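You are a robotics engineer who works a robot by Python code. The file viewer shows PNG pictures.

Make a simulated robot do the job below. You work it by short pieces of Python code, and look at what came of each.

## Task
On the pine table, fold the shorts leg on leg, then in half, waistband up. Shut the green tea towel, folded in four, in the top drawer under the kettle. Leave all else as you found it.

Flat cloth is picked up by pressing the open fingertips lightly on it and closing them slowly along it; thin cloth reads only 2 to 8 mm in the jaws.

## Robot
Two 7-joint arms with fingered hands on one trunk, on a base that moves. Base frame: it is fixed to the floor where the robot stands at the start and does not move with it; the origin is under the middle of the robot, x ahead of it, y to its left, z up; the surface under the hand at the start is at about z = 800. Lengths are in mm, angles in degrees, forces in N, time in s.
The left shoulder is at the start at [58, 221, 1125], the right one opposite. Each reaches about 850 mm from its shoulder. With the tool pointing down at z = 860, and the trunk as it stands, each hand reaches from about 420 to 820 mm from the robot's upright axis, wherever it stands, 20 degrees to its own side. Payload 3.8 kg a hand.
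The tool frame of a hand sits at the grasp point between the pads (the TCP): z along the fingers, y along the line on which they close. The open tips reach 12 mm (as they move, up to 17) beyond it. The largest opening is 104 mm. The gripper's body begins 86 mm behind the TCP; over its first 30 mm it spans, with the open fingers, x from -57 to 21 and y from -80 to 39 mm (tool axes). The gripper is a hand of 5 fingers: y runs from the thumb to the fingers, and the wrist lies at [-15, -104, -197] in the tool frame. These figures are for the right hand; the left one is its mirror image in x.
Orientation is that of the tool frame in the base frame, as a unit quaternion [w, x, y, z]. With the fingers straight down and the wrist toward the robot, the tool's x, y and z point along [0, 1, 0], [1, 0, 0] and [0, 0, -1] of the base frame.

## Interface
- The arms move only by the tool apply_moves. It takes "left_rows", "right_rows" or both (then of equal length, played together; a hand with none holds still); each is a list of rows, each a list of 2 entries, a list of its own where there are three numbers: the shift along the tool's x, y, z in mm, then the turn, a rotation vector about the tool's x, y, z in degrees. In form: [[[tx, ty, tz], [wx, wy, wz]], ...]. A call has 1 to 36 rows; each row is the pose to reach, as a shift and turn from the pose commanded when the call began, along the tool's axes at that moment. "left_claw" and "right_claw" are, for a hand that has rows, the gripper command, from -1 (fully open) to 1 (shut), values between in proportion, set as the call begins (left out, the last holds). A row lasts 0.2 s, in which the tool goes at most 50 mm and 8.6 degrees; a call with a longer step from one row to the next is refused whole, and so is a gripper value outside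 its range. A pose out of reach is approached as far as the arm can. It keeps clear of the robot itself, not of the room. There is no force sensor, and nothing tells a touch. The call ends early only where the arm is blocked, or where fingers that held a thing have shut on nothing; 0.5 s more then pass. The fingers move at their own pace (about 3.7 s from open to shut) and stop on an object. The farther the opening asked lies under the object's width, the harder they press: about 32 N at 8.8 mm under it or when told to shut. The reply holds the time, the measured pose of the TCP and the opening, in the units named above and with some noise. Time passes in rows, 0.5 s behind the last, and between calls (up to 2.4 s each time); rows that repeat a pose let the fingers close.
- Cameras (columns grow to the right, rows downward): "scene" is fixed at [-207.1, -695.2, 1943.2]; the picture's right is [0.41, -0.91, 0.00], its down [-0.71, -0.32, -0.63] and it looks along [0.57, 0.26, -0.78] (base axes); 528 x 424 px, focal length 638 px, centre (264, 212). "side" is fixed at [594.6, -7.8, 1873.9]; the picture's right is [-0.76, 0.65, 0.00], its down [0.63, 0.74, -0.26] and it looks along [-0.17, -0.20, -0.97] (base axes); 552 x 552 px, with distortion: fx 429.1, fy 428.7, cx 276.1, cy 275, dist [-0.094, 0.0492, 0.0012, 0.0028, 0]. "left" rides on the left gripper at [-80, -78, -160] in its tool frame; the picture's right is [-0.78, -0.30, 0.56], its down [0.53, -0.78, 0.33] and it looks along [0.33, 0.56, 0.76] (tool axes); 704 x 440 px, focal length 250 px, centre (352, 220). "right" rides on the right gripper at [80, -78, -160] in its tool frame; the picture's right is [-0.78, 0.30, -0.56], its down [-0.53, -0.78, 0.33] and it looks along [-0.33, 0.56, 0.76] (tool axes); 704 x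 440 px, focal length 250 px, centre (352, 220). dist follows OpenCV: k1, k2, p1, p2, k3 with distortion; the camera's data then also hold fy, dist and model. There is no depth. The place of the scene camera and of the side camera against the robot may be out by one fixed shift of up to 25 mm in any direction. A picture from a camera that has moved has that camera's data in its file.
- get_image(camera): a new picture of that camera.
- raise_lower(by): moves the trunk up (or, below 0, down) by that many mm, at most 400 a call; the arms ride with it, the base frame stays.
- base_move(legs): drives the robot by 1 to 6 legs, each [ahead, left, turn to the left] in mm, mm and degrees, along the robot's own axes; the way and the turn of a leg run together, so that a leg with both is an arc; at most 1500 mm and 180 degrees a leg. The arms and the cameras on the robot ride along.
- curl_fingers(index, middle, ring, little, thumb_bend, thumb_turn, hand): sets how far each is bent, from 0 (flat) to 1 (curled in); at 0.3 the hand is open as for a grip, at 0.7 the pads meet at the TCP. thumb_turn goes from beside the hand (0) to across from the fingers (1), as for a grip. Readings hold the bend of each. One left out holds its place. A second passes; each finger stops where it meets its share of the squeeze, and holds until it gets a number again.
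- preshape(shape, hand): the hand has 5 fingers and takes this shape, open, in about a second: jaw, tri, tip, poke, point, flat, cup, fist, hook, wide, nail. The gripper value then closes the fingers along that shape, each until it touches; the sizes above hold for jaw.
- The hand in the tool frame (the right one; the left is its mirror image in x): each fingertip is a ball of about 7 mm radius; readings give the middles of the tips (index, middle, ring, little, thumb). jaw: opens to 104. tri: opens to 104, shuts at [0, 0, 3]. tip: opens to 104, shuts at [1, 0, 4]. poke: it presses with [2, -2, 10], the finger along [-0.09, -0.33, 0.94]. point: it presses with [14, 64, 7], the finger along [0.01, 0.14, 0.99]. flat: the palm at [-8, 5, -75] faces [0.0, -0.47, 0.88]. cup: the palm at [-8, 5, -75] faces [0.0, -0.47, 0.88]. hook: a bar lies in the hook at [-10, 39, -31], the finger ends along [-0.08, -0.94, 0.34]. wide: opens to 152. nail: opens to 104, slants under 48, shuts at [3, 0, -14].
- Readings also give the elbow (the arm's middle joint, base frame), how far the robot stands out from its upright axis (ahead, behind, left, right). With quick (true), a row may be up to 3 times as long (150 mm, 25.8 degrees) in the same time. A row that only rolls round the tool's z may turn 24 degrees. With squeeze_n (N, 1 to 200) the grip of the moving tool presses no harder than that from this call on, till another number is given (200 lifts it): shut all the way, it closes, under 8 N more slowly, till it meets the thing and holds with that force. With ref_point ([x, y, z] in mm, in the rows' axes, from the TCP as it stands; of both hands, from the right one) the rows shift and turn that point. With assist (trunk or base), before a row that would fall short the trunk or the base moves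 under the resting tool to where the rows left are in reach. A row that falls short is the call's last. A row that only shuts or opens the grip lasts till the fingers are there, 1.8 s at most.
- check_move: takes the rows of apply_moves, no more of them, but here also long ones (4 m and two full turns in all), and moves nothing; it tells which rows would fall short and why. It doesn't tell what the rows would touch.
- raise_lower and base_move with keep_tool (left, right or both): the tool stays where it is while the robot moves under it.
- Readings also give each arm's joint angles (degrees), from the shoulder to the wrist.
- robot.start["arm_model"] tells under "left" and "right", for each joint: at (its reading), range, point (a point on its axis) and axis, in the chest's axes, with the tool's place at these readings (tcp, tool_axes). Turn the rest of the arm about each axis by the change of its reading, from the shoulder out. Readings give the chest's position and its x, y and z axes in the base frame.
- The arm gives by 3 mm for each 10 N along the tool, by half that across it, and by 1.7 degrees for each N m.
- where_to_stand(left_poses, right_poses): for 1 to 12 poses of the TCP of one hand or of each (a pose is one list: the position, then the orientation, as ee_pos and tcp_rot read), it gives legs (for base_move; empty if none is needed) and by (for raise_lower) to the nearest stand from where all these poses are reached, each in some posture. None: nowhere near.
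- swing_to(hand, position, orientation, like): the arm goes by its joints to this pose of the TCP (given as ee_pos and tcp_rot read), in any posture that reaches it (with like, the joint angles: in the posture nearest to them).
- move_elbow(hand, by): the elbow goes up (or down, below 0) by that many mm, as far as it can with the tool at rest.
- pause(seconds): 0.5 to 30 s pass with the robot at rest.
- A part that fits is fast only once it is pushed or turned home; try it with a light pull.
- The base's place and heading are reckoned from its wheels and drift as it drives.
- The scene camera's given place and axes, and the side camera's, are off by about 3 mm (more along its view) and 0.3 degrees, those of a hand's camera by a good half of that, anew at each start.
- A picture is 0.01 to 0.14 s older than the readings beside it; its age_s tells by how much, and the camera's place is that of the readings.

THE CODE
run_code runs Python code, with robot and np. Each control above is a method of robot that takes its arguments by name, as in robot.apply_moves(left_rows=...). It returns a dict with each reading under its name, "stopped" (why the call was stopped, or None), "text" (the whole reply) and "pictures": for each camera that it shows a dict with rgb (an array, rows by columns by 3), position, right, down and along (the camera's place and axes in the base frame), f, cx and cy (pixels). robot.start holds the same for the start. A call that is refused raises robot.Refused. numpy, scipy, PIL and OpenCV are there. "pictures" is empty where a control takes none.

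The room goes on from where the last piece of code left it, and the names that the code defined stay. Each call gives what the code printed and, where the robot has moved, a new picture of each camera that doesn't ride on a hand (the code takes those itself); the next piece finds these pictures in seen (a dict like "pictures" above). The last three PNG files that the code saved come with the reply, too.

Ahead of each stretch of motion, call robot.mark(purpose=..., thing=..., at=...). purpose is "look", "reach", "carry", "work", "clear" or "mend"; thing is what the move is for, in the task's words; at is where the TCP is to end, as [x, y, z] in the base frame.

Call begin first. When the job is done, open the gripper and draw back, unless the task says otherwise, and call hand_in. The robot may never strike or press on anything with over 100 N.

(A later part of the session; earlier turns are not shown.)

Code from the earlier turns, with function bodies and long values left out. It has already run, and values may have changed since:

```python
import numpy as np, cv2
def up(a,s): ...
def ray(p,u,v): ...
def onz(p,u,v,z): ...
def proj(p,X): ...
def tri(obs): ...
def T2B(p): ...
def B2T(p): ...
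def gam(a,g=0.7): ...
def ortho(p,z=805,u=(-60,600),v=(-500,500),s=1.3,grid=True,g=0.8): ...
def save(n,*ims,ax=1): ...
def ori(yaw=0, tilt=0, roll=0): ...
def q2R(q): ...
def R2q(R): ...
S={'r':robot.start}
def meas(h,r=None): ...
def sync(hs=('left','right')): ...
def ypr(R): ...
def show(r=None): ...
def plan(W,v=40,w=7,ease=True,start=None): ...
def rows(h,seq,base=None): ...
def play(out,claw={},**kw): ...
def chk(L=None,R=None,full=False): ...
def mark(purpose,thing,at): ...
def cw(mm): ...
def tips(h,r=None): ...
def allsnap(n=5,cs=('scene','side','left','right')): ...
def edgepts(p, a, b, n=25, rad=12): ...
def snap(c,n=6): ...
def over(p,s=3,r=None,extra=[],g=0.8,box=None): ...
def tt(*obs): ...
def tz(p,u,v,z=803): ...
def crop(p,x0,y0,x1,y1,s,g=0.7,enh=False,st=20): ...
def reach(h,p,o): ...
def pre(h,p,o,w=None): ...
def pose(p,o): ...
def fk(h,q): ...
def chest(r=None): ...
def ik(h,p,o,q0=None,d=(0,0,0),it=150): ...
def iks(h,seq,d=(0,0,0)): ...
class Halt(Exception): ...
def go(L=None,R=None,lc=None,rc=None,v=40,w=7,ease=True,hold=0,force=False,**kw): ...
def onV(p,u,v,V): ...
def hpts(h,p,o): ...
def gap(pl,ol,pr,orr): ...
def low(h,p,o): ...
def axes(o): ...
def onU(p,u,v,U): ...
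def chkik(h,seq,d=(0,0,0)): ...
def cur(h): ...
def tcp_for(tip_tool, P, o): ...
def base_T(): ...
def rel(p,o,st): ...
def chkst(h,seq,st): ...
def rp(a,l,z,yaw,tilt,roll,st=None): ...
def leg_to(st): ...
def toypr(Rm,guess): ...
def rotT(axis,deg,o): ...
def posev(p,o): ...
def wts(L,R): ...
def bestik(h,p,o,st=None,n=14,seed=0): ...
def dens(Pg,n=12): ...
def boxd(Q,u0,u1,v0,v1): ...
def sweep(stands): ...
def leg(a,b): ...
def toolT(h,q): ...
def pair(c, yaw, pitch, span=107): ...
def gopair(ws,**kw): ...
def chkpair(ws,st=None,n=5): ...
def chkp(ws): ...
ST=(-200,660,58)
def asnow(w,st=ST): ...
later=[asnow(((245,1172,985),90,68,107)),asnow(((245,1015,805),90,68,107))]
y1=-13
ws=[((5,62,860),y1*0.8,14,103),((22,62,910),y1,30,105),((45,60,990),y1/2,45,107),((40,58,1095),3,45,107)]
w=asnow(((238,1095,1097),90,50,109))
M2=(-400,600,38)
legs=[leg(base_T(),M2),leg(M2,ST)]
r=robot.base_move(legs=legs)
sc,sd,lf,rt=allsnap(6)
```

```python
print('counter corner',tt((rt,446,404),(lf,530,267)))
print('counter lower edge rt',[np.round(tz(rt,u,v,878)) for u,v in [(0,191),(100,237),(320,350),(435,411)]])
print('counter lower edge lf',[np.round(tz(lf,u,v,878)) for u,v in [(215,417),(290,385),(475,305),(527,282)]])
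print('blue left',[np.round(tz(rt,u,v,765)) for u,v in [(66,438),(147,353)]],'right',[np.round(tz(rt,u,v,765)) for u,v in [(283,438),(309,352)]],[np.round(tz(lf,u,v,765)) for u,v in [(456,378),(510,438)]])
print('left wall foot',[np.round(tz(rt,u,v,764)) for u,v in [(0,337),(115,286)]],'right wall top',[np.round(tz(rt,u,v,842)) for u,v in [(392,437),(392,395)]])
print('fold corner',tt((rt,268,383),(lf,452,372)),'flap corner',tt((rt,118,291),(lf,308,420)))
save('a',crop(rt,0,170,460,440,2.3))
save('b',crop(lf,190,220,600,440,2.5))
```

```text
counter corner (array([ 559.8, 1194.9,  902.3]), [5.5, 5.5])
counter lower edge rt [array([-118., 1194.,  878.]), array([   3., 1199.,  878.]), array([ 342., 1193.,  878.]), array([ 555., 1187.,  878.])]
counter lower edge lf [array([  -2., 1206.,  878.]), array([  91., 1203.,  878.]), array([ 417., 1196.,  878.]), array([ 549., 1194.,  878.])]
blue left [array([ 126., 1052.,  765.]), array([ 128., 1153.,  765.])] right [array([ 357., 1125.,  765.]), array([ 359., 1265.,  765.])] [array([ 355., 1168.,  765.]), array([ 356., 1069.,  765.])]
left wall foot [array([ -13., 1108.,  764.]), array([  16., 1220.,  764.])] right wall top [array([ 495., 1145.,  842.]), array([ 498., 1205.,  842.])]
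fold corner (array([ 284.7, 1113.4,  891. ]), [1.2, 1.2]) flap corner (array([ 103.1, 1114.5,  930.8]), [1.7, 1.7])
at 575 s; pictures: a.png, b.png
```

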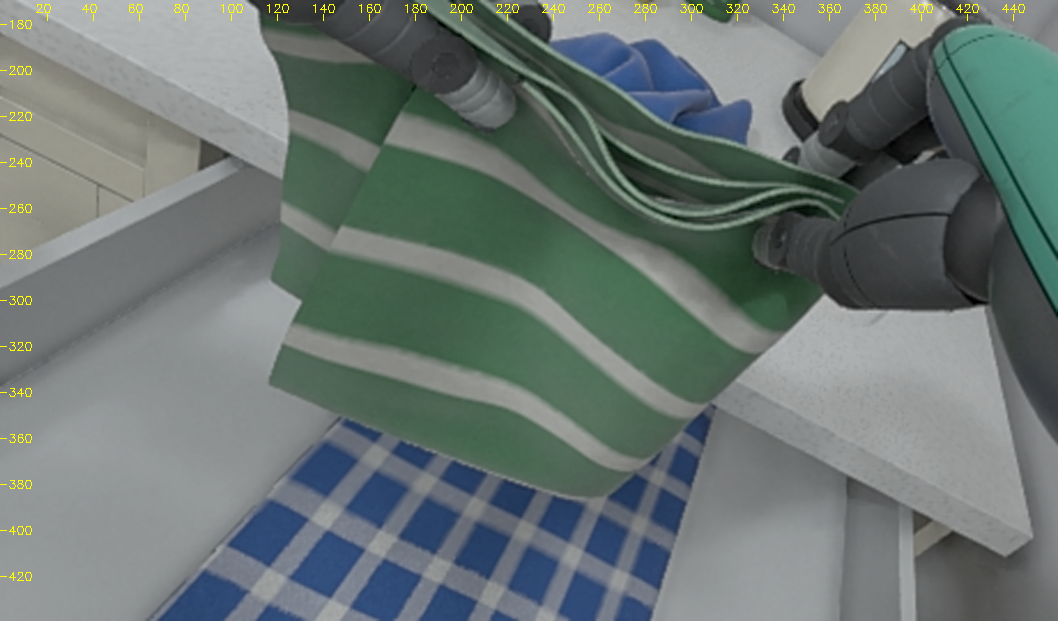

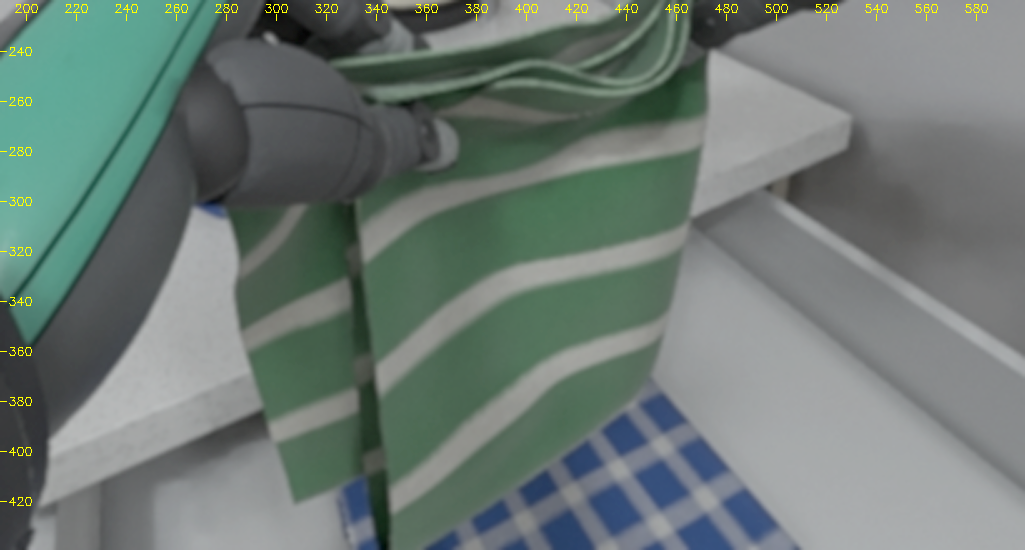

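```python
def spheres(h,p,o,op=0):
    sx=1 if h=='left' else -1; Rm=ori(*o); w=np.array([15*sx,-104,-197.]); ax=np.array([0,0.467,0.884])
    L=[('wrist',w,56),('cuff1',w+40*ax,43),('cuff2',w+70*ax,43),('heel',w+100*ax,34),('palmside',np.array([45*sx,-20,-95.]),16),('knL',np.array([46*sx,32,-66.]),13),('knI',np.array([-10*sx,41,-62.]),13),
       ('thb',np.array([-3*sx,-47-op*0.25,-66.]),22),('th',np.array([0,-8-op/2,3.]),8),('lit',np.array([42*sx,10+op/2,-12.]),8),('ring',np.array([27*sx,8+op/2,0.]),8),('pip',np.array([-6*sx,32+op*0.35,-25.]),10),('cam',np.array([-80*sx,-78,-160.]),28)]
    return [(n,np.array(p,float)+Rm@c,r) for n,c,r in L]
BOX={'front':((-55,555),(861,885),(730,876)),'fwall':((-20,510),(861,897),(730,843)),'lwall':((-25,-8),(861,1250),(730,843)),'counter':((-900,570),(1195,1800),(876,909)),'floor':((-20,510),(861,1400),(700,768))}
def clear(h,p,o,op=0):
    out={}
    for bn,b in BOX.items():
        best=(1e9,'')
        for n,c,r in spheres(h,p,o,op):
            d=np.linalg.norm([max(0,b[i][0]-c[i],c[i]-b[i][1]) for i in range(3)])-r
            if d<best[0]: best=(round(d),n)
        if best[0]<45: out[bn]=best
    return out
def pair2(c,yaw,pitch,span=107,dz=0):
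    l_,r_=pair(c,yaw,pitch,span)
    return ((l_[0][0],l_[0][1],l_[0][2]+dz/2),l_[1]),((r_[0][0],r_[0][1],r_[0][2]-dz/2),r_[1])
for w in [((245,1160,965),84,68,107,-12),((245,1135,895),83,70,107,-8),((245,1045,805),82,78,107,0),((245,1045,805),82,65,107,0),((245,1045,805),82,55,107,0),((245,1030,808),82,70,107,0)]:
    l_,r_=pair2(*w); print(w,'L',clear('left',*l_),'R',clear('right',*r_))
    print('    ',bestik('left',*l_,n=4),bestik('right',*r_,n=4))
```

```text
((245, 1160, 965), 84, 68, 107, -12) L {'counter': (26, 'lit')} R {}
     ([80, 23, -78, 95, 16, -57, 112], 0.0, 20) ([80, 44, -59, 76, 83, -54, 0], 0.0, 41)
((245, 1135, 895), 83, 70, 107, -8) L {'counter': (-4, 'knL')} R {'counter': (35, 'pip')}
     ([74, 22, -81, 94, 9, -54, 117], 0.0, 19) ([72, 48, -60, 81, 81, -49, 1], 0.0, 45)
((245, 1045, 805), 82, 78, 107, 0) L {'lwall': (32, 'wrist'), 'floor': (9, 'lit')} R {'floor': (24, 'ring')}
     ([68, 18, -90, 95, 3, -56, 130], 0.0, 15) ([70, 61, -75, 91, 85, -40, 3], 0.0, 49)
((245, 1045, 805), 82, 65, 107, 0) L {'front': (19, 'wrist'), 'fwall': (27, 'wrist'), 'lwall': (8, 'wrist'), 'floor': (14, 'lit')} R {'front': (16, 'cuff2'), 'fwall': (34, 'cuff2'), 'floor': (24, 'th')}
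     ([63, 17, -90, 95, -14, -60, 129], 0.0, 14) ([66, 67, -76, 96, 86, -22, -1], 0.0, 44)
((245, 1045, 805), 82, 55, 107, 0) L {'front': (-1, 'wrist'), 'fwall': (1, 'wrist'), 'lwall': (-13, 'wrist'), 'floor': (17, 'lit')} R {'front': (-9, 'cuff2'), 'fwall': (10, 'cuff2'), 'floor': (23, 'th')}
     ([59, 15, -90, 93, -27, -62, 128], 0.0, 12) ([56, 69, -70, 98, 96, -10, -16], 0.0, 42)
((245, 1030, 808), 82, 70, 107, 0) L {'front': (19, 'wrist'), 'fwall': (33, 'wrist'), 'lwall': (21, 'wrist'), 'floor': (15, 'lit')} R {'front': (20, 'cuff2'), 'fwall': (40, 'heel'), 'floor': (28, 'th')}
     ([64, 16, -90, 97, -8, -61, 129], 0.0, 13) ([66, 68, -74, 97, 86, -29, 1], 0.0, 43)
at 575 s; pictures: none, as the robot has not moved
```

```python
def gopair2(ws,**kw):
    W=[pair2(*w) for w in ws]
    return go([w[0] for w in W],[w[1] for w in W],**kw)
ws1=[((245,1148,1035),86,54,109,-10),((250,1156,975),84,55,109,-13),((250,1128,935),84,55,109,-10)]
ws2=[((250,1112,890),83,58,108,-6),((250,1070,845),82,66,107,-3),((250,1034,808),82,72,106,0)]
for w in ws1+ws2:
    l_,r_=pair2(*w); print(w,'L',clear('left',*l_),'R',clear('right',*r_))
W=[pair2(*w) for w in ws1+ws2]; chk([w[0] for w in W],[w[1] for w in W])
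mark('carry','green tea towel',(250,1034,808))
r=gopair2(ws1,v=17,w=5)
show()
sc,sd,lf,rt=allsnap(4)
save('b',rt['rgb'],lf['rgb'],ax=0)
```

```text
((245, 1148, 1035), 86, 54, 109, -10) L {} R {}
((250, 1156, 975), 84, 55, 109, -13) L {'counter': (40, 'lit')} R {}
((250, 1128, 935), 84, 55, 109, -10) L {'counter': (28, 'lit')} R {}
((250, 1112, 890), 83, 58, 108, -6) L {'counter': (24, 'knL')} R {}
((250, 1070, 845), 82, 66, 107, -3) L {} R {}
((250, 1034, 808), 82, 72, 106, 0) L {'front': (28, 'wrist'), 'fwall': (41, 'wrist'), 'lwall': (27, 'wrist'), 'floor': (14, 'lit')} R {'front': (27, 'cuff2'), 'floor': (28, 'th')}
left 9 every row is in reach
left fingertips at the last pose, as now bent (base frame): [[956.0, 685.0, 811.0], [947.0, 694.0, 798.0], [934.0, 703.0, 790.0], [919.0, 714.0, 789.0], [943.0, 678.0, 803.0]]
right 9 every row is in reach
right fingertips at the last pose, as now bent (base frame): [[1031.0, 638.0, 806.0], [1044.0, 627.0, 803.0], [1057.0, 615.0, 803.0], [1073.0, 606.0, 813.0], [1028.0, 623.0, 803.0]]
t 578.9 stopped None base [420.8, 507.6, 35.1] chest [434.5, 514.9, 1135.2]
  left [ 194.8 1133.9  930.4] [ 75.9  27.7 -40.6] cmd [ 195.8 1133.7  930. ] w 0.0 J [50.6, 12.7, -57.4, 98.4, -14.3, -57.3, 92.1] elb [-297. 1016.  922.]
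  right [ 303.5 1121.5  940.4] [86.2 25.2 10. ] cmd [ 304.2 1122.3  940. ] w 0.0 J [42.5, 22.8, -3.5, 90.1, 55.9, -66.3, -19.3] elb [198. 687. 919.]
at 579 s; pictures: scene, side, b.png
```

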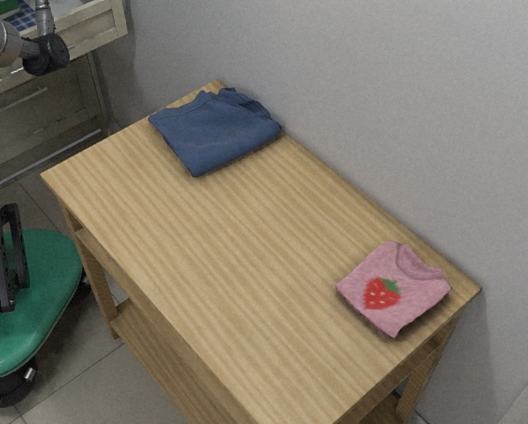

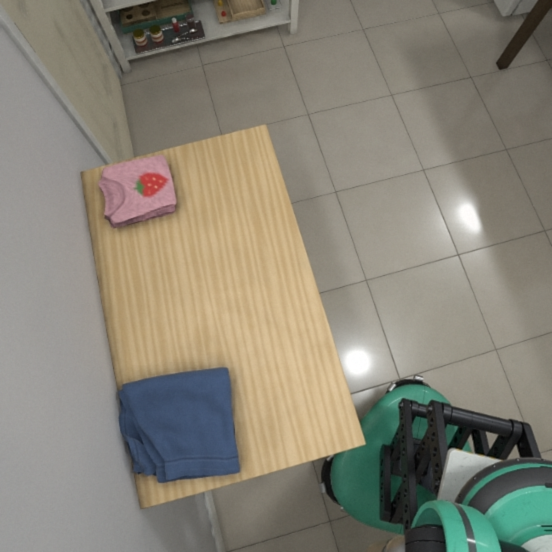

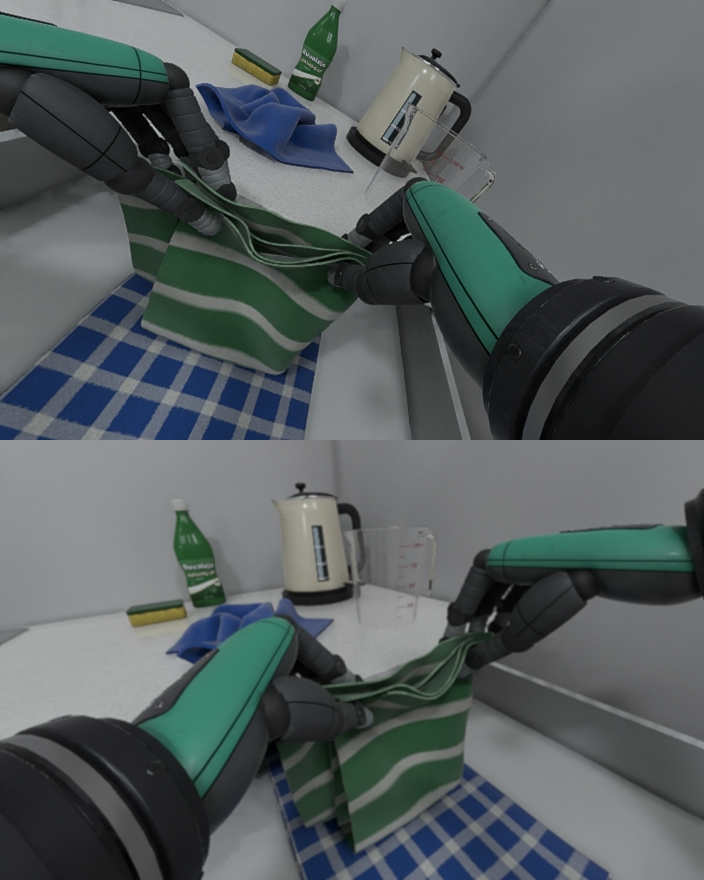

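```python
mark('carry','green tea towel',(250,1034,808))
r=gopair2(ws2[:2],v=17,w=5)
show()
def armclear(h):
    q=np.array(S['r'][h+'_joint angles']); cp,cR=chest(); f=fk(h,q)
    P_=[B2T(cp+cR@x) for x in f[3]]
    el,wr=P_[3],(P_[5]+P_[6])/2
    pts=[el+(P_[5]-el)*s for s in np.linspace(0,1,20)]
    return {bn:round(min(np.linalg.norm([max(0,b[i][0]-c[i],c[i]-b[i][1]) for i in range(3)]) for c in pts)) for bn,b in BOX.items()},np.round(P_[3]),np.round(P_[5]),np.round(P_[6])
print(armclear('left'));print(armclear('right'))
sc,sd,lf,rt=allsnap(4)
save('b',rt['rgb'],lf['rgb'],ax=0)
save('a',crop(sc,0,0,150,120,6))
```

```text
t 581.6 stopped None base [420.8, 507.6, 35.1] chest [434.9, 515.2, 1134.0]
  left [ 195.4 1077.5  843.9] [ 74.6  16.9 -42.1] cmd [ 197.  1077.4  843.5] w 0.0 J [42.5, 10.9, -59.8, 96.6, -14.4, -55.3, 97.2] elb [-305.  983.  892.]
  right [ 302.2 1062.3  847.3] [84.2 13.9 10.3] cmd [ 303.  1062.6  846.5] w 0.0 J [31.5, 26.7, -3.0, 94.0, 53.8, -68.7, -16.8] elb [190. 638. 897.]
({'front': 112, 'fwall': 126, 'lwall': 93, 'counter': 211, 'floor': 168}, array([-305.,  984.,  892.]), array([ 20., 982., 944.]), array([  59., 1013.,  923.]))
({'front': 104, 'fwall': 134, 'lwall': 293, 'counter': 301, 'floor': 204}, array([190., 638., 897.]), array([ 337.,  910., 1008.]), array([333., 953., 974.]))
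at 582 s; pictures: scene, side, b.png, a.png
```

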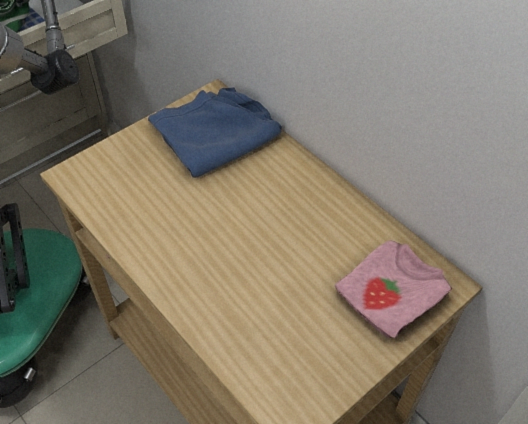

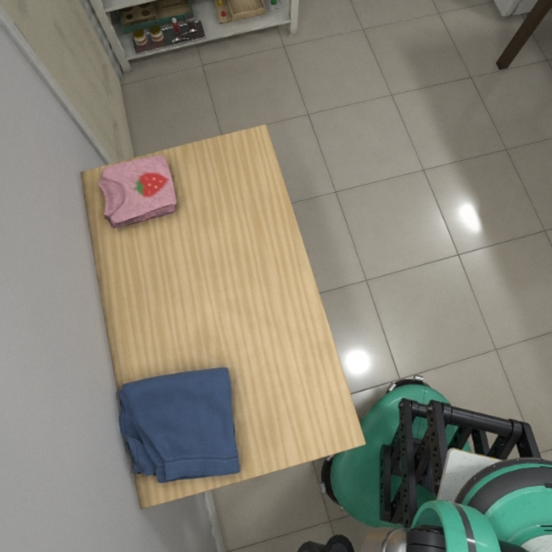

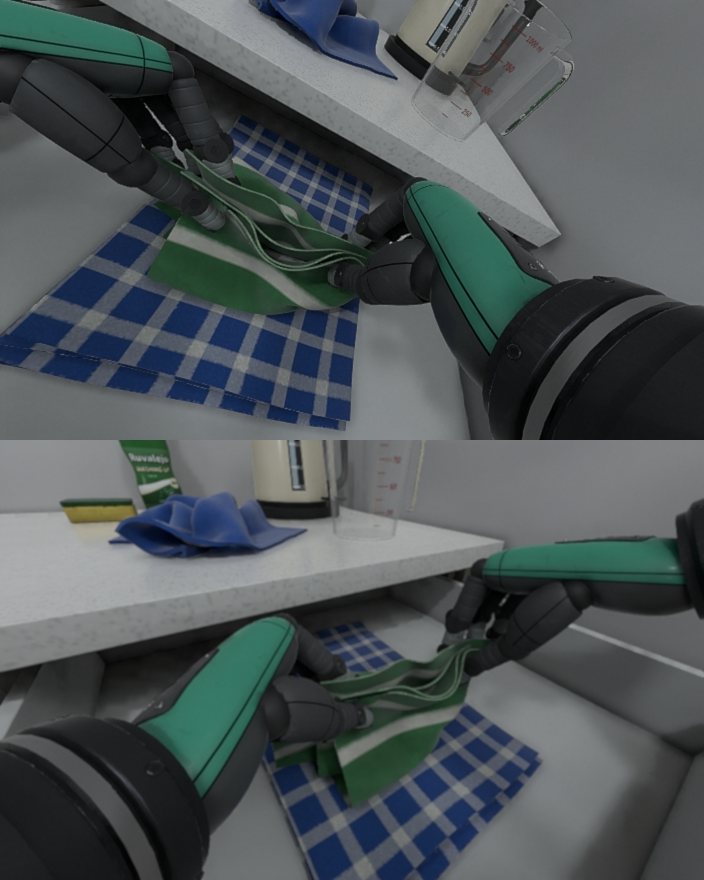

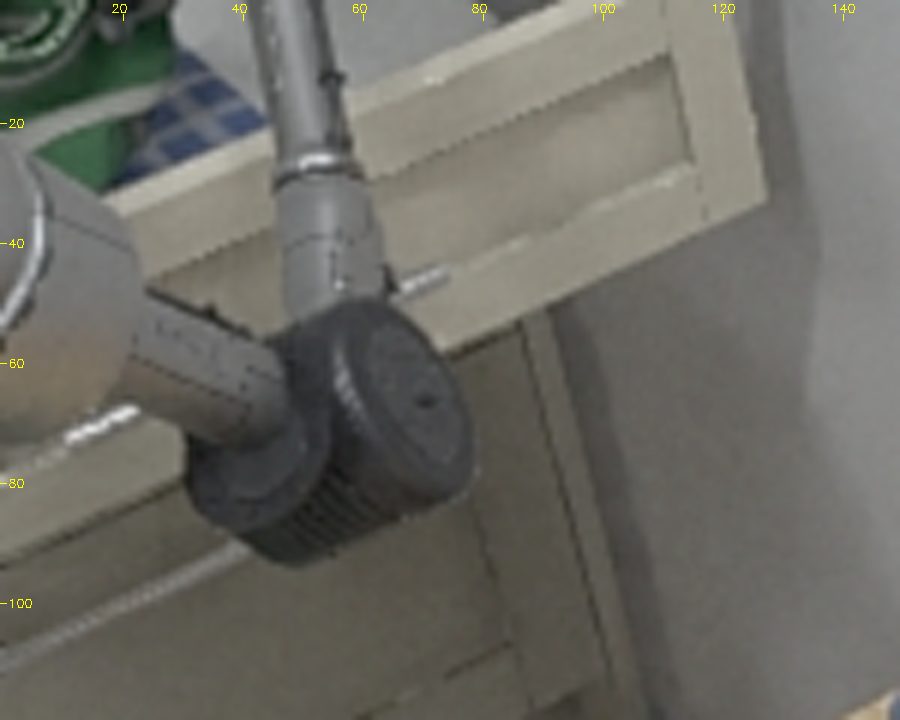

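```python
print('belly',tt((rt,149,275),(lf,352,367)),tz(rt,255,314,778),'blue front',tz(rt,349,430,765),tz(lf,540,327,765))
w=((250,1022,808),82,73,106,0)
l_,r_=pair2(*w); print(clear('left',*l_),clear('right',*r_))
mark('carry','green tea towel',(250,1022,808))
r=gopair2([w],v=13,w=5)
show()
print(armclear('left'));print(armclear('right'))
sc,sd,lf,rt=allsnap(4)
save('b',rt['rgb'],lf['rgb'],ax=0)
save('a',crop(rt,80,90,420,380,3,g=0.55))
```

```text
belly (array([ 170.5, 1044.5,  770.7]), [1.4, 1.4]) [ 255.5 1035.4  778. ] blue front [357.7 975.8 765. ] [342.8 979.2 765. ]
{'front': (21, 'wrist'), 'fwall': (37, 'wrist'), 'lwall': (29, 'wrist'), 'floor': (14, 'lit')} {'front': (22, 'cuff2'), 'fwall': (41, 'heel'), 'floor': (28, 'th')}
t 583.2 stopped None base [420.8, 507.6, 35.1] chest [434.6, 514.8, 1135.1]
  left [ 196.2 1029.6  808.4] [ 74.8   9.7 -43.2] cmd [ 197.5 1029.4  808. ] w 0.0 J [38.0, 8.5, -61.7, 96.4, -14.6, -56.8, 100.6] elb [-303.  960.  879.]
  right [ 301.2 1014.3  808.8] [84.   7.2 10.8] cmd [ 302.5 1014.6  808. ] w 0.0 J [24.9, 30.0, -1.3, 96.8, 54.7, -71.6, -16.2] elb [188. 604. 893.]
({'front': 75, 'fwall': 90, 'lwall': 73, 'counter': 235, 'floor': 148}, array([-304.,  960.,  879.]), array([ 22., 947., 923.]), array([ 61., 975., 897.]))
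({'front': 98, 'fwall': 129, 'lwall': 308, 'counter': 323, 'floor': 200}, array([188., 604., 893.]), array([339., 881., 986.]), array([335., 920., 947.]))
at 584 s; pictures: scene, side, b.png, a.png
```

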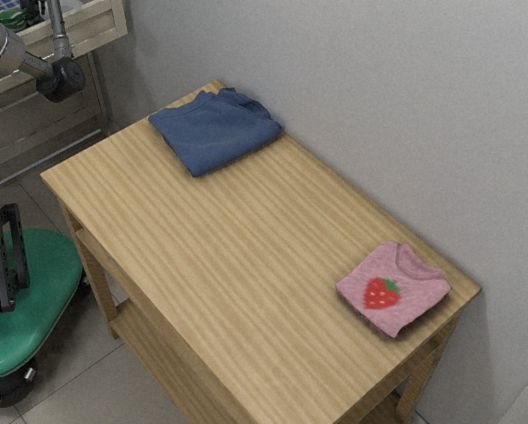

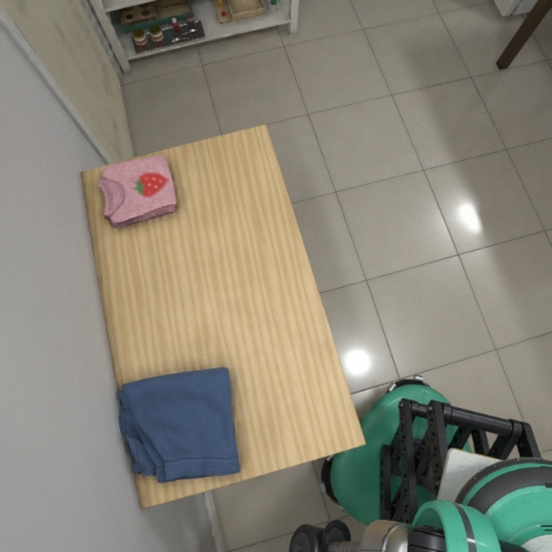

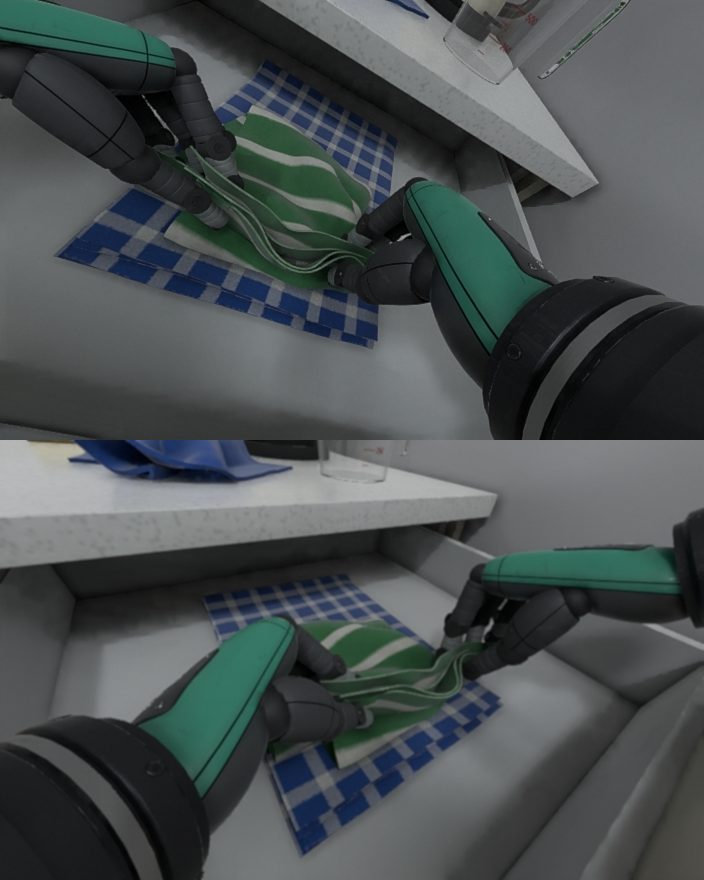

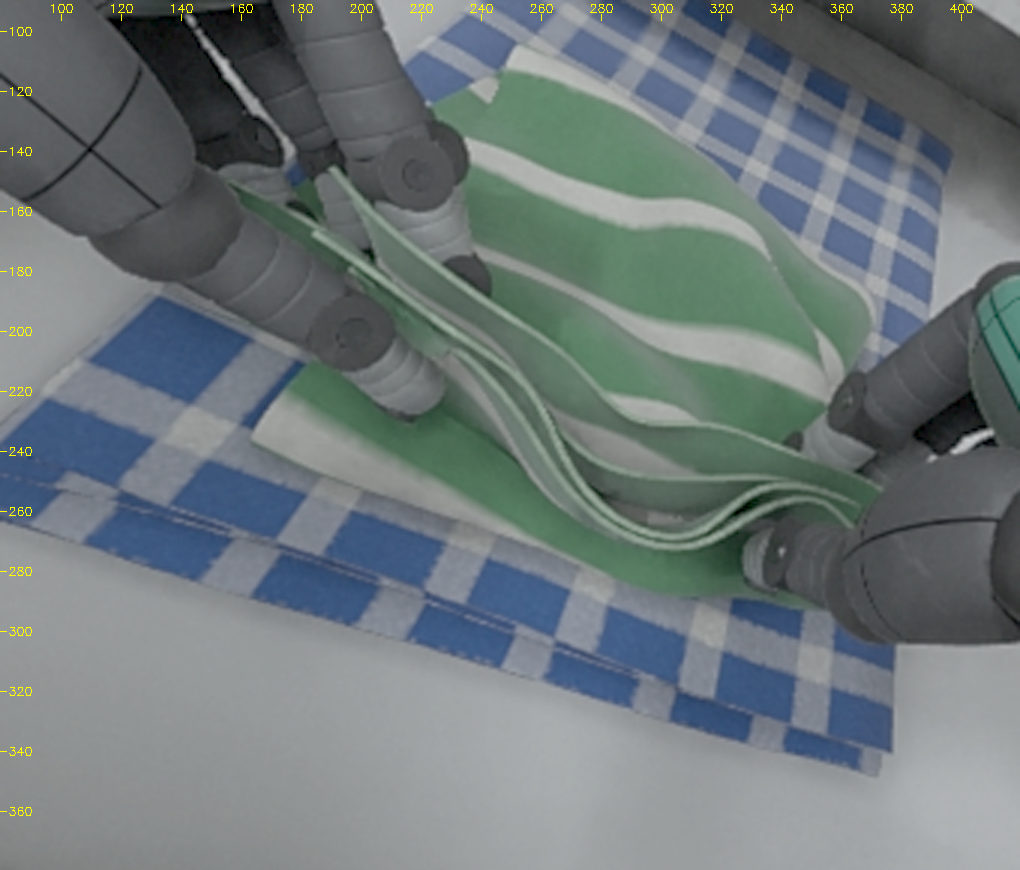

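```python
ws=[((250,1010,812),82,77,108,0),((250,985,835),82,78,112,0),((250,960,880),82,72,125,0),((250,975,945),82,62,150,0)]
for w in ws:
    l_,r_=pair2(*w); print(w,'L',clear('left',*l_,46),'R',clear('right',*r_,46))
W=[pair2(*w) for w in ws]; chk([w[0] for w in W],[w[1] for w in W])
```

```text
((250, 1010, 812), 82, 77, 108, 0) L {'front': (25, 'wrist'), 'fwall': (43, 'cuff2'), 'lwall': (39, 'wrist'), 'floor': (19, 'lit')} R {'front': (28, 'cuff2'), 'fwall': (31, 'thb'), 'floor': (31, 'th')}
((250, 985, 835), 82, 78, 112, 0) L {'front': (28, 'cuff2'), 'fwall': (37, 'thb'), 'floor': (41, 'lit')} R {'front': (16, 'thb'), 'fwall': (36, 'thb')}
((250, 960, 880), 82, 72, 125, 0) L {'front': (30, 'thb'), 'fwall': (43, 'th')} R {'front': (28, 'th'), 'fwall': (30, 'th')}
((250, 975, 945), 82, 62, 150, 0) L {} R {}
left 5 every row is in reach
left fingertips at the last pose, as now bent (base frame): [[912.0, 643.0, 949.0], [905.0, 654.0, 937.0], [893.0, 664.0, 928.0], [877.0, 675.0, 928.0], [900.0, 637.0, 939.0]]
right 5 every row is in reach
right fingertips at the last pose, as now bent (base frame): [[1025.0, 573.0, 944.0], [1039.0, 563.0, 941.0], [1052.0, 550.0, 940.0], [1066.0, 540.0, 950.0], [1022.0, 558.0, 939.0]]
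at 584 s; pictures: scene, side
```

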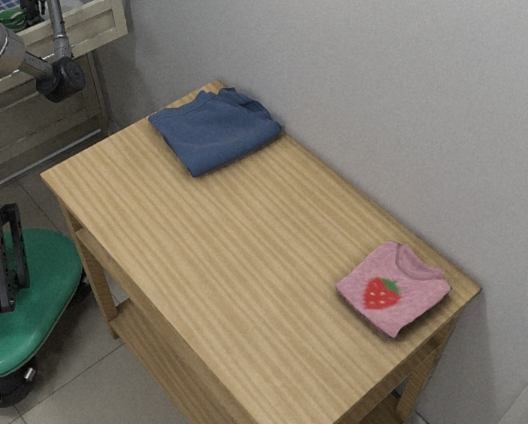

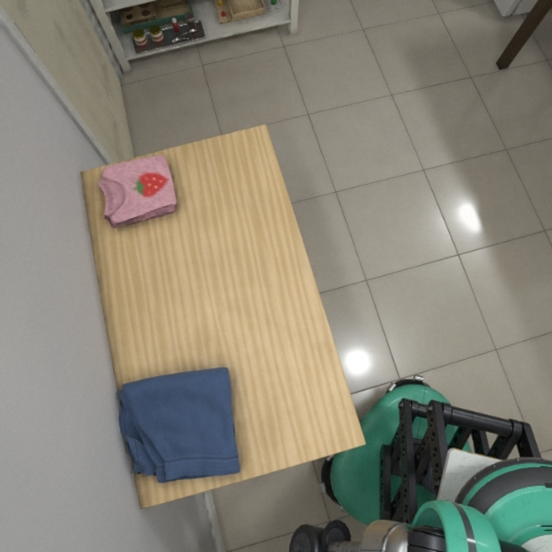

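```python
w=((250,1000,810),83,79,107,0)
l_,r_=pair2(*w); print(clear('left',*l_,44),clear('right',*r_,44))
mark('carry','green tea towel',(250,1000,810))
r=gopair2([w],v=10,w=4)
mark('clear','green tea towel',(250,1000,820))
r=gopair2([((250,1000,818),83,79,107,0)],lc=cw(44),rc=cw(44),v=1.2,ease=False)
show()
sc,sd,lf,rt=allsnap(4)
save('b',rt['rgb'],lf['rgb'],ax=0)
save('a',crop(rt,80,70,420,380,3,g=0.55))
```

```text
{'front': (19, 'wrist'), 'fwall': (34, 'cuff2'), 'lwall': (41, 'wrist'), 'floor': (16, 'lit')} {'front': (25, 'heel'), 'fwall': (26, 'thb'), 'floor': (30, 'ring')}
t 586.7 stopped None base [420.8, 507.6, 35.1] chest [434.6, 514.9, 1135.1]
  left [ 195.6 1006.7  818.3] [ 75.8   4.  -44. ] cmd [ 196.9 1006.5  818. ] w 44.9 J [36.8, 6.4, -60.4, 99.1, -10.7, -62.1, 99.9] elb [-297.  951.  876.]
  right [301.8 993.4 818.6] [84.8  1.1 10.6] cmd [303.1 993.5 818. ] w 44.2 J [26.7, 32.0, -1.7, 98.0, 54.3, -79.4, -13.4] elb [199. 604. 901.]
at 587 s; pictures: scene, side, b.png, a.png
```

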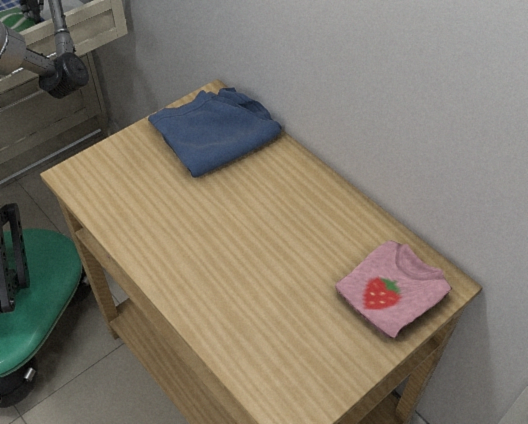

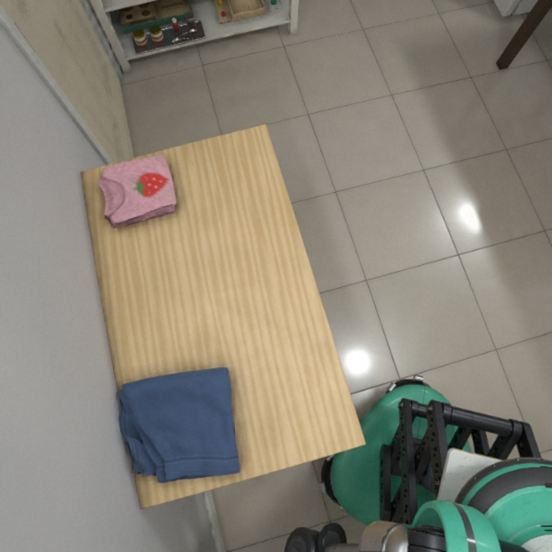

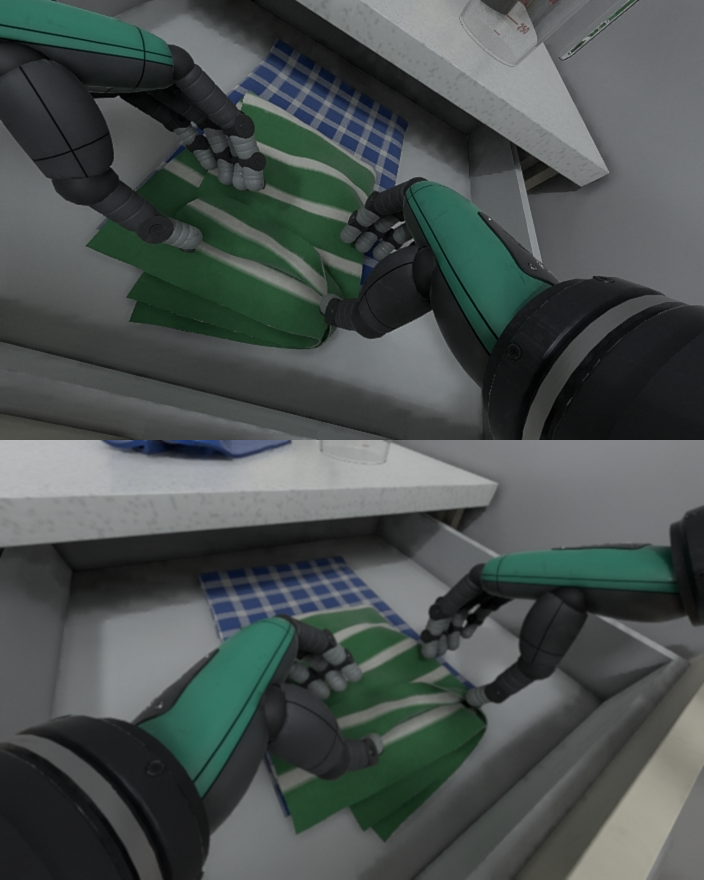

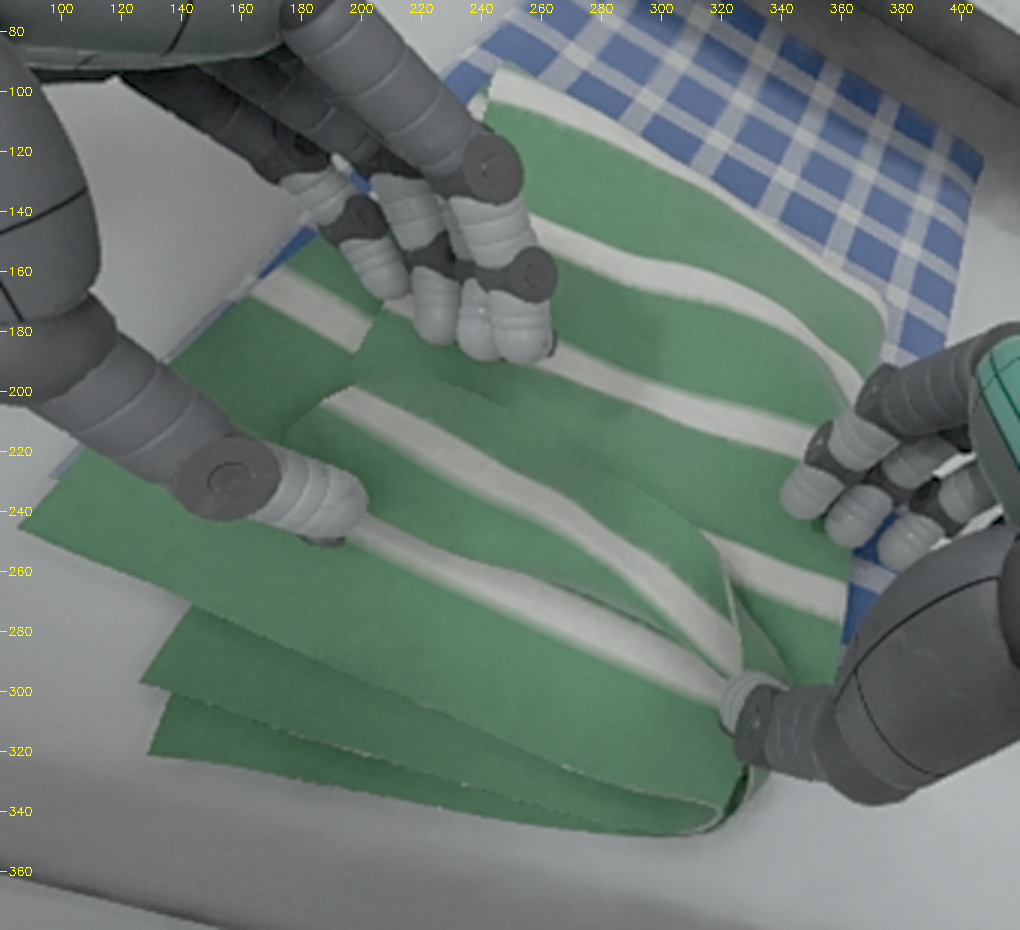

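```python
sc,sd,lf,rt=allsnap(8)
save('a',crop(lf,260,150,510,420,4,g=0.55))
save('b',crop(rt,150,160,380,360,4.5,g=0.5))
print(np.round([B2T(t) for t in tips('left')]));print(np.round([B2T(t) for t in tips('right')]))
print('inner flap corner',tt((rt,86,244),(lf,296,393)),'inner base',tt((rt,126,296),(lf,363,391)),'outer base',tt((rt,129,321),(lf,385,401)))
print('far flap corner',tz(rt,247,90,780),'far fold',tz(rt,375,175,780))
```

```text
[[ 209. 1033.  821.]
 [ 198. 1036.  810.]
 [ 184. 1041.  801.]
 [ 166. 1048.  800.]
 [ 191.  977.  814.]]
[[ 298. 1023.  817.]
 [ 314. 1022.  814.]
 [ 332. 1020.  815.]
 [ 347. 1020.  823.]
 [ 298.  964.  816.]]
inner flap corner (array([124.3, 964.3, 757.9]), [1.8, 1.8]) inner base (array([167.2, 939.4, 760.1]), [1.9, 1.9]) outer base (array([177.9, 925.6, 759.8]), [2.1, 2.1])
far flap corner [ 150.1 1165.5  780. ] far fold [ 322.  1136.7  780. ]
at 587 s; pictures: a.png, b.png
```

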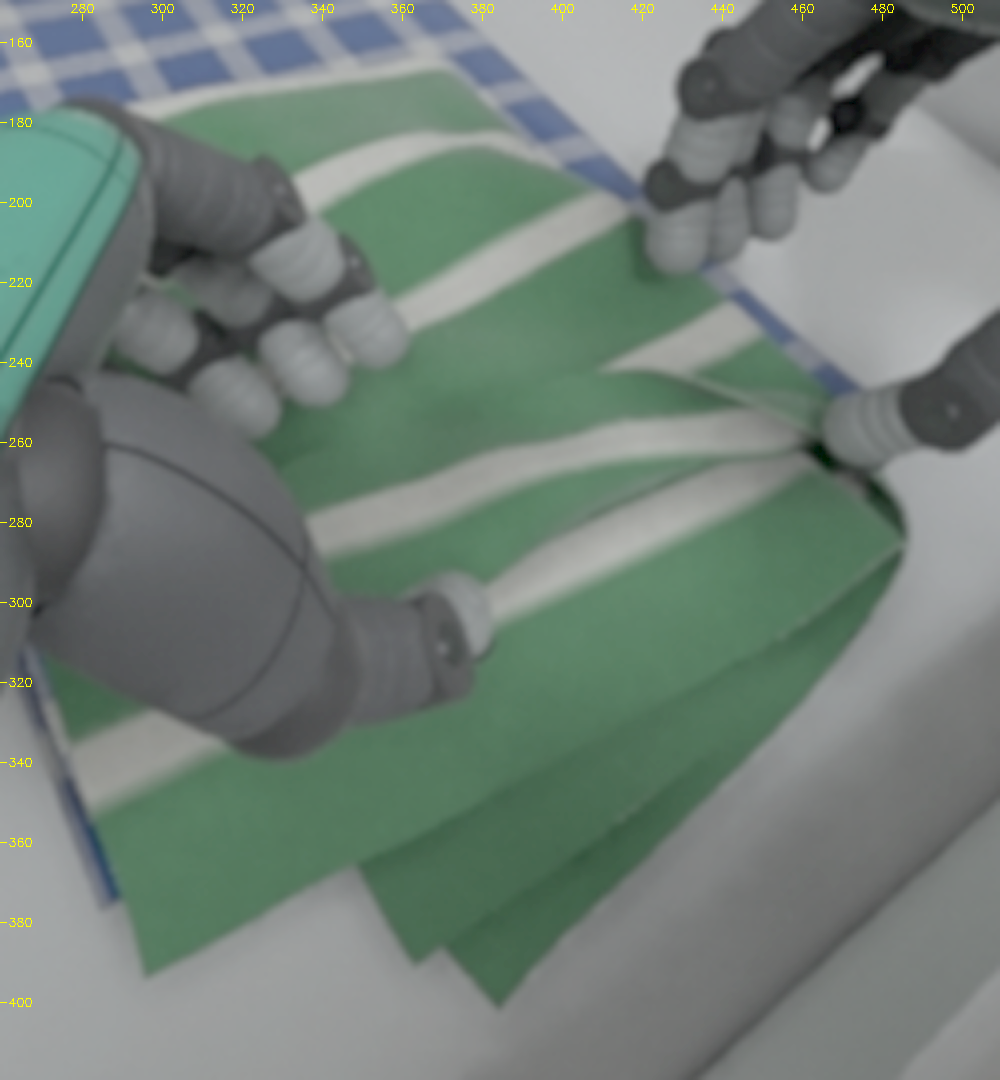

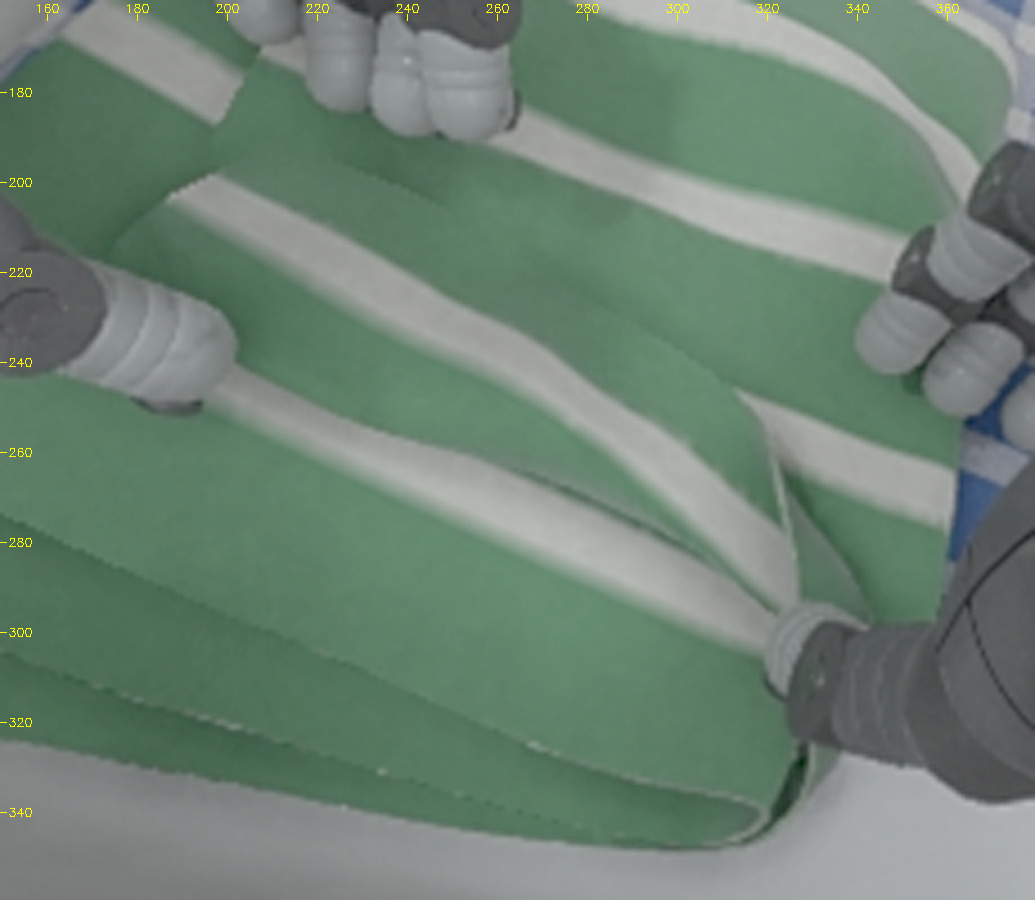

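```python
rtH,lfH=rt,lf
Lq=[((180,1012,865),(68,6,-40)),((115,1035,915),(40,16,-20)),((55,1050,930),(12,26,0))]
Rq=[((298,996,845),(85,1,10)),((255,1003,855),(85,1,8)),((212,1008,845),(86,1,6))]
for a_,b_ in zip(Lq,Rq): print(clear('left',*a_,44),clear('right',*b_,44),gap(np.array(a_[0],float),a_[1],np.array(b_[0],float),b_[1]))
mark('mend','green tea towel',(212,1008,845))
r=go(Lq,Rq,v=25)
show()
sc,sd,lf,rt=allsnap(8)
save('b',rt['rgb'],lf['rgb'],ax=0)
```

```text
{} {'front': (39, 'thb')} (88, 'idx', 'pipI')
{} {} (101, 'pipI', 'knI')
{} {} (95, 'knI', 'cam')
t 589.8 stopped None base [420.8, 507.6, 35.1] chest [434.6, 515.1, 1134.8]
  left [  53.2 1050.   930.2] [11.9 26.1  0. ] cmd [  55. 1050.  930.] w 44.9 J [58.2, 46.9, -61.1, 128.6, 36.4, -47.0, 33.3] elb [-446. 1069.  996.]
  right [ 210.7 1008.3  845.9] [85.8  1.1  6.2] cmd [ 212. 1008.  845.] w 44.2 J [25.3, 29.6, -10.0, 114.2, 43.9, -83.0, 0.5] elb [184. 609. 890.]
at 590 s; pictures: scene, side, b.png
```

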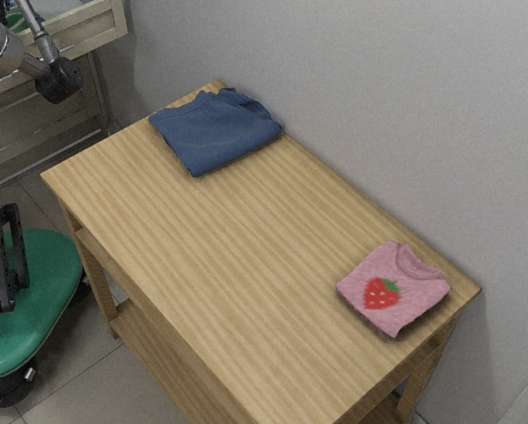

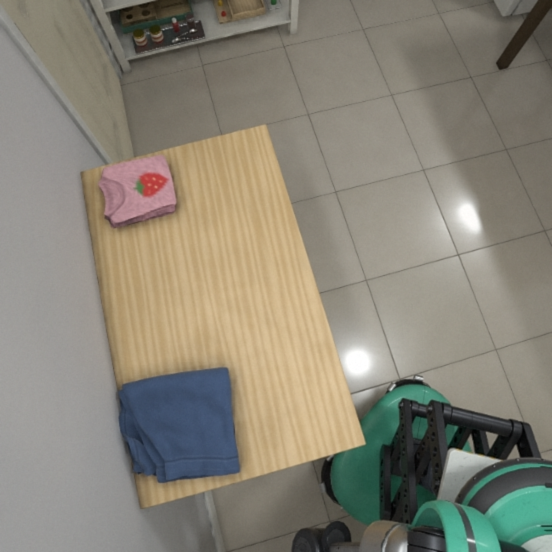

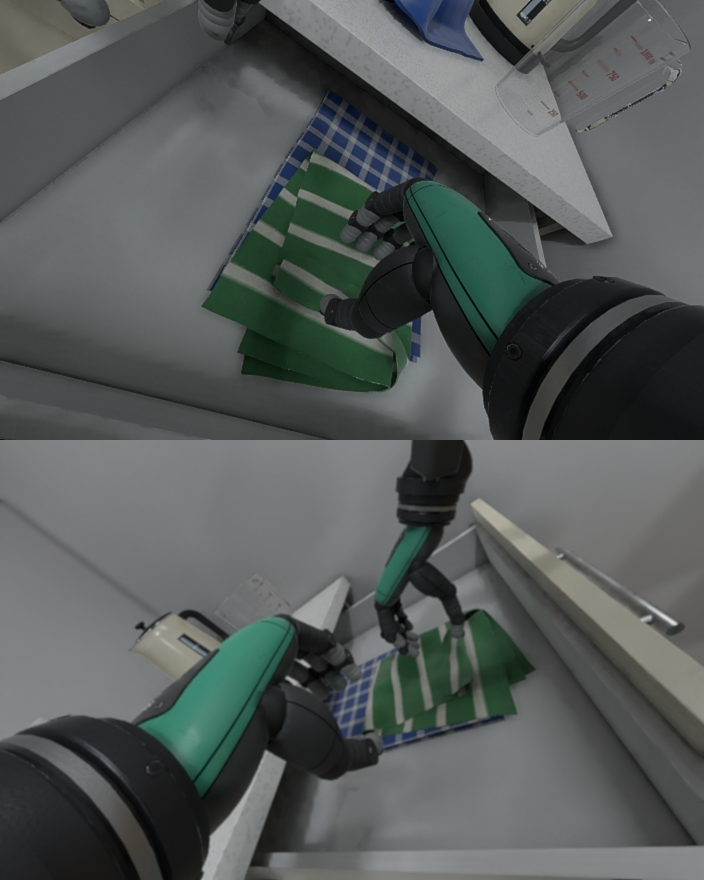

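```python
save('a',crop(lf,350,150,550,320,5,g=0.5))
save('b',crop(rt,190,130,440,410,3.8,g=0.5))
```

```text
at 590 s; pictures: a.png, b.png
```

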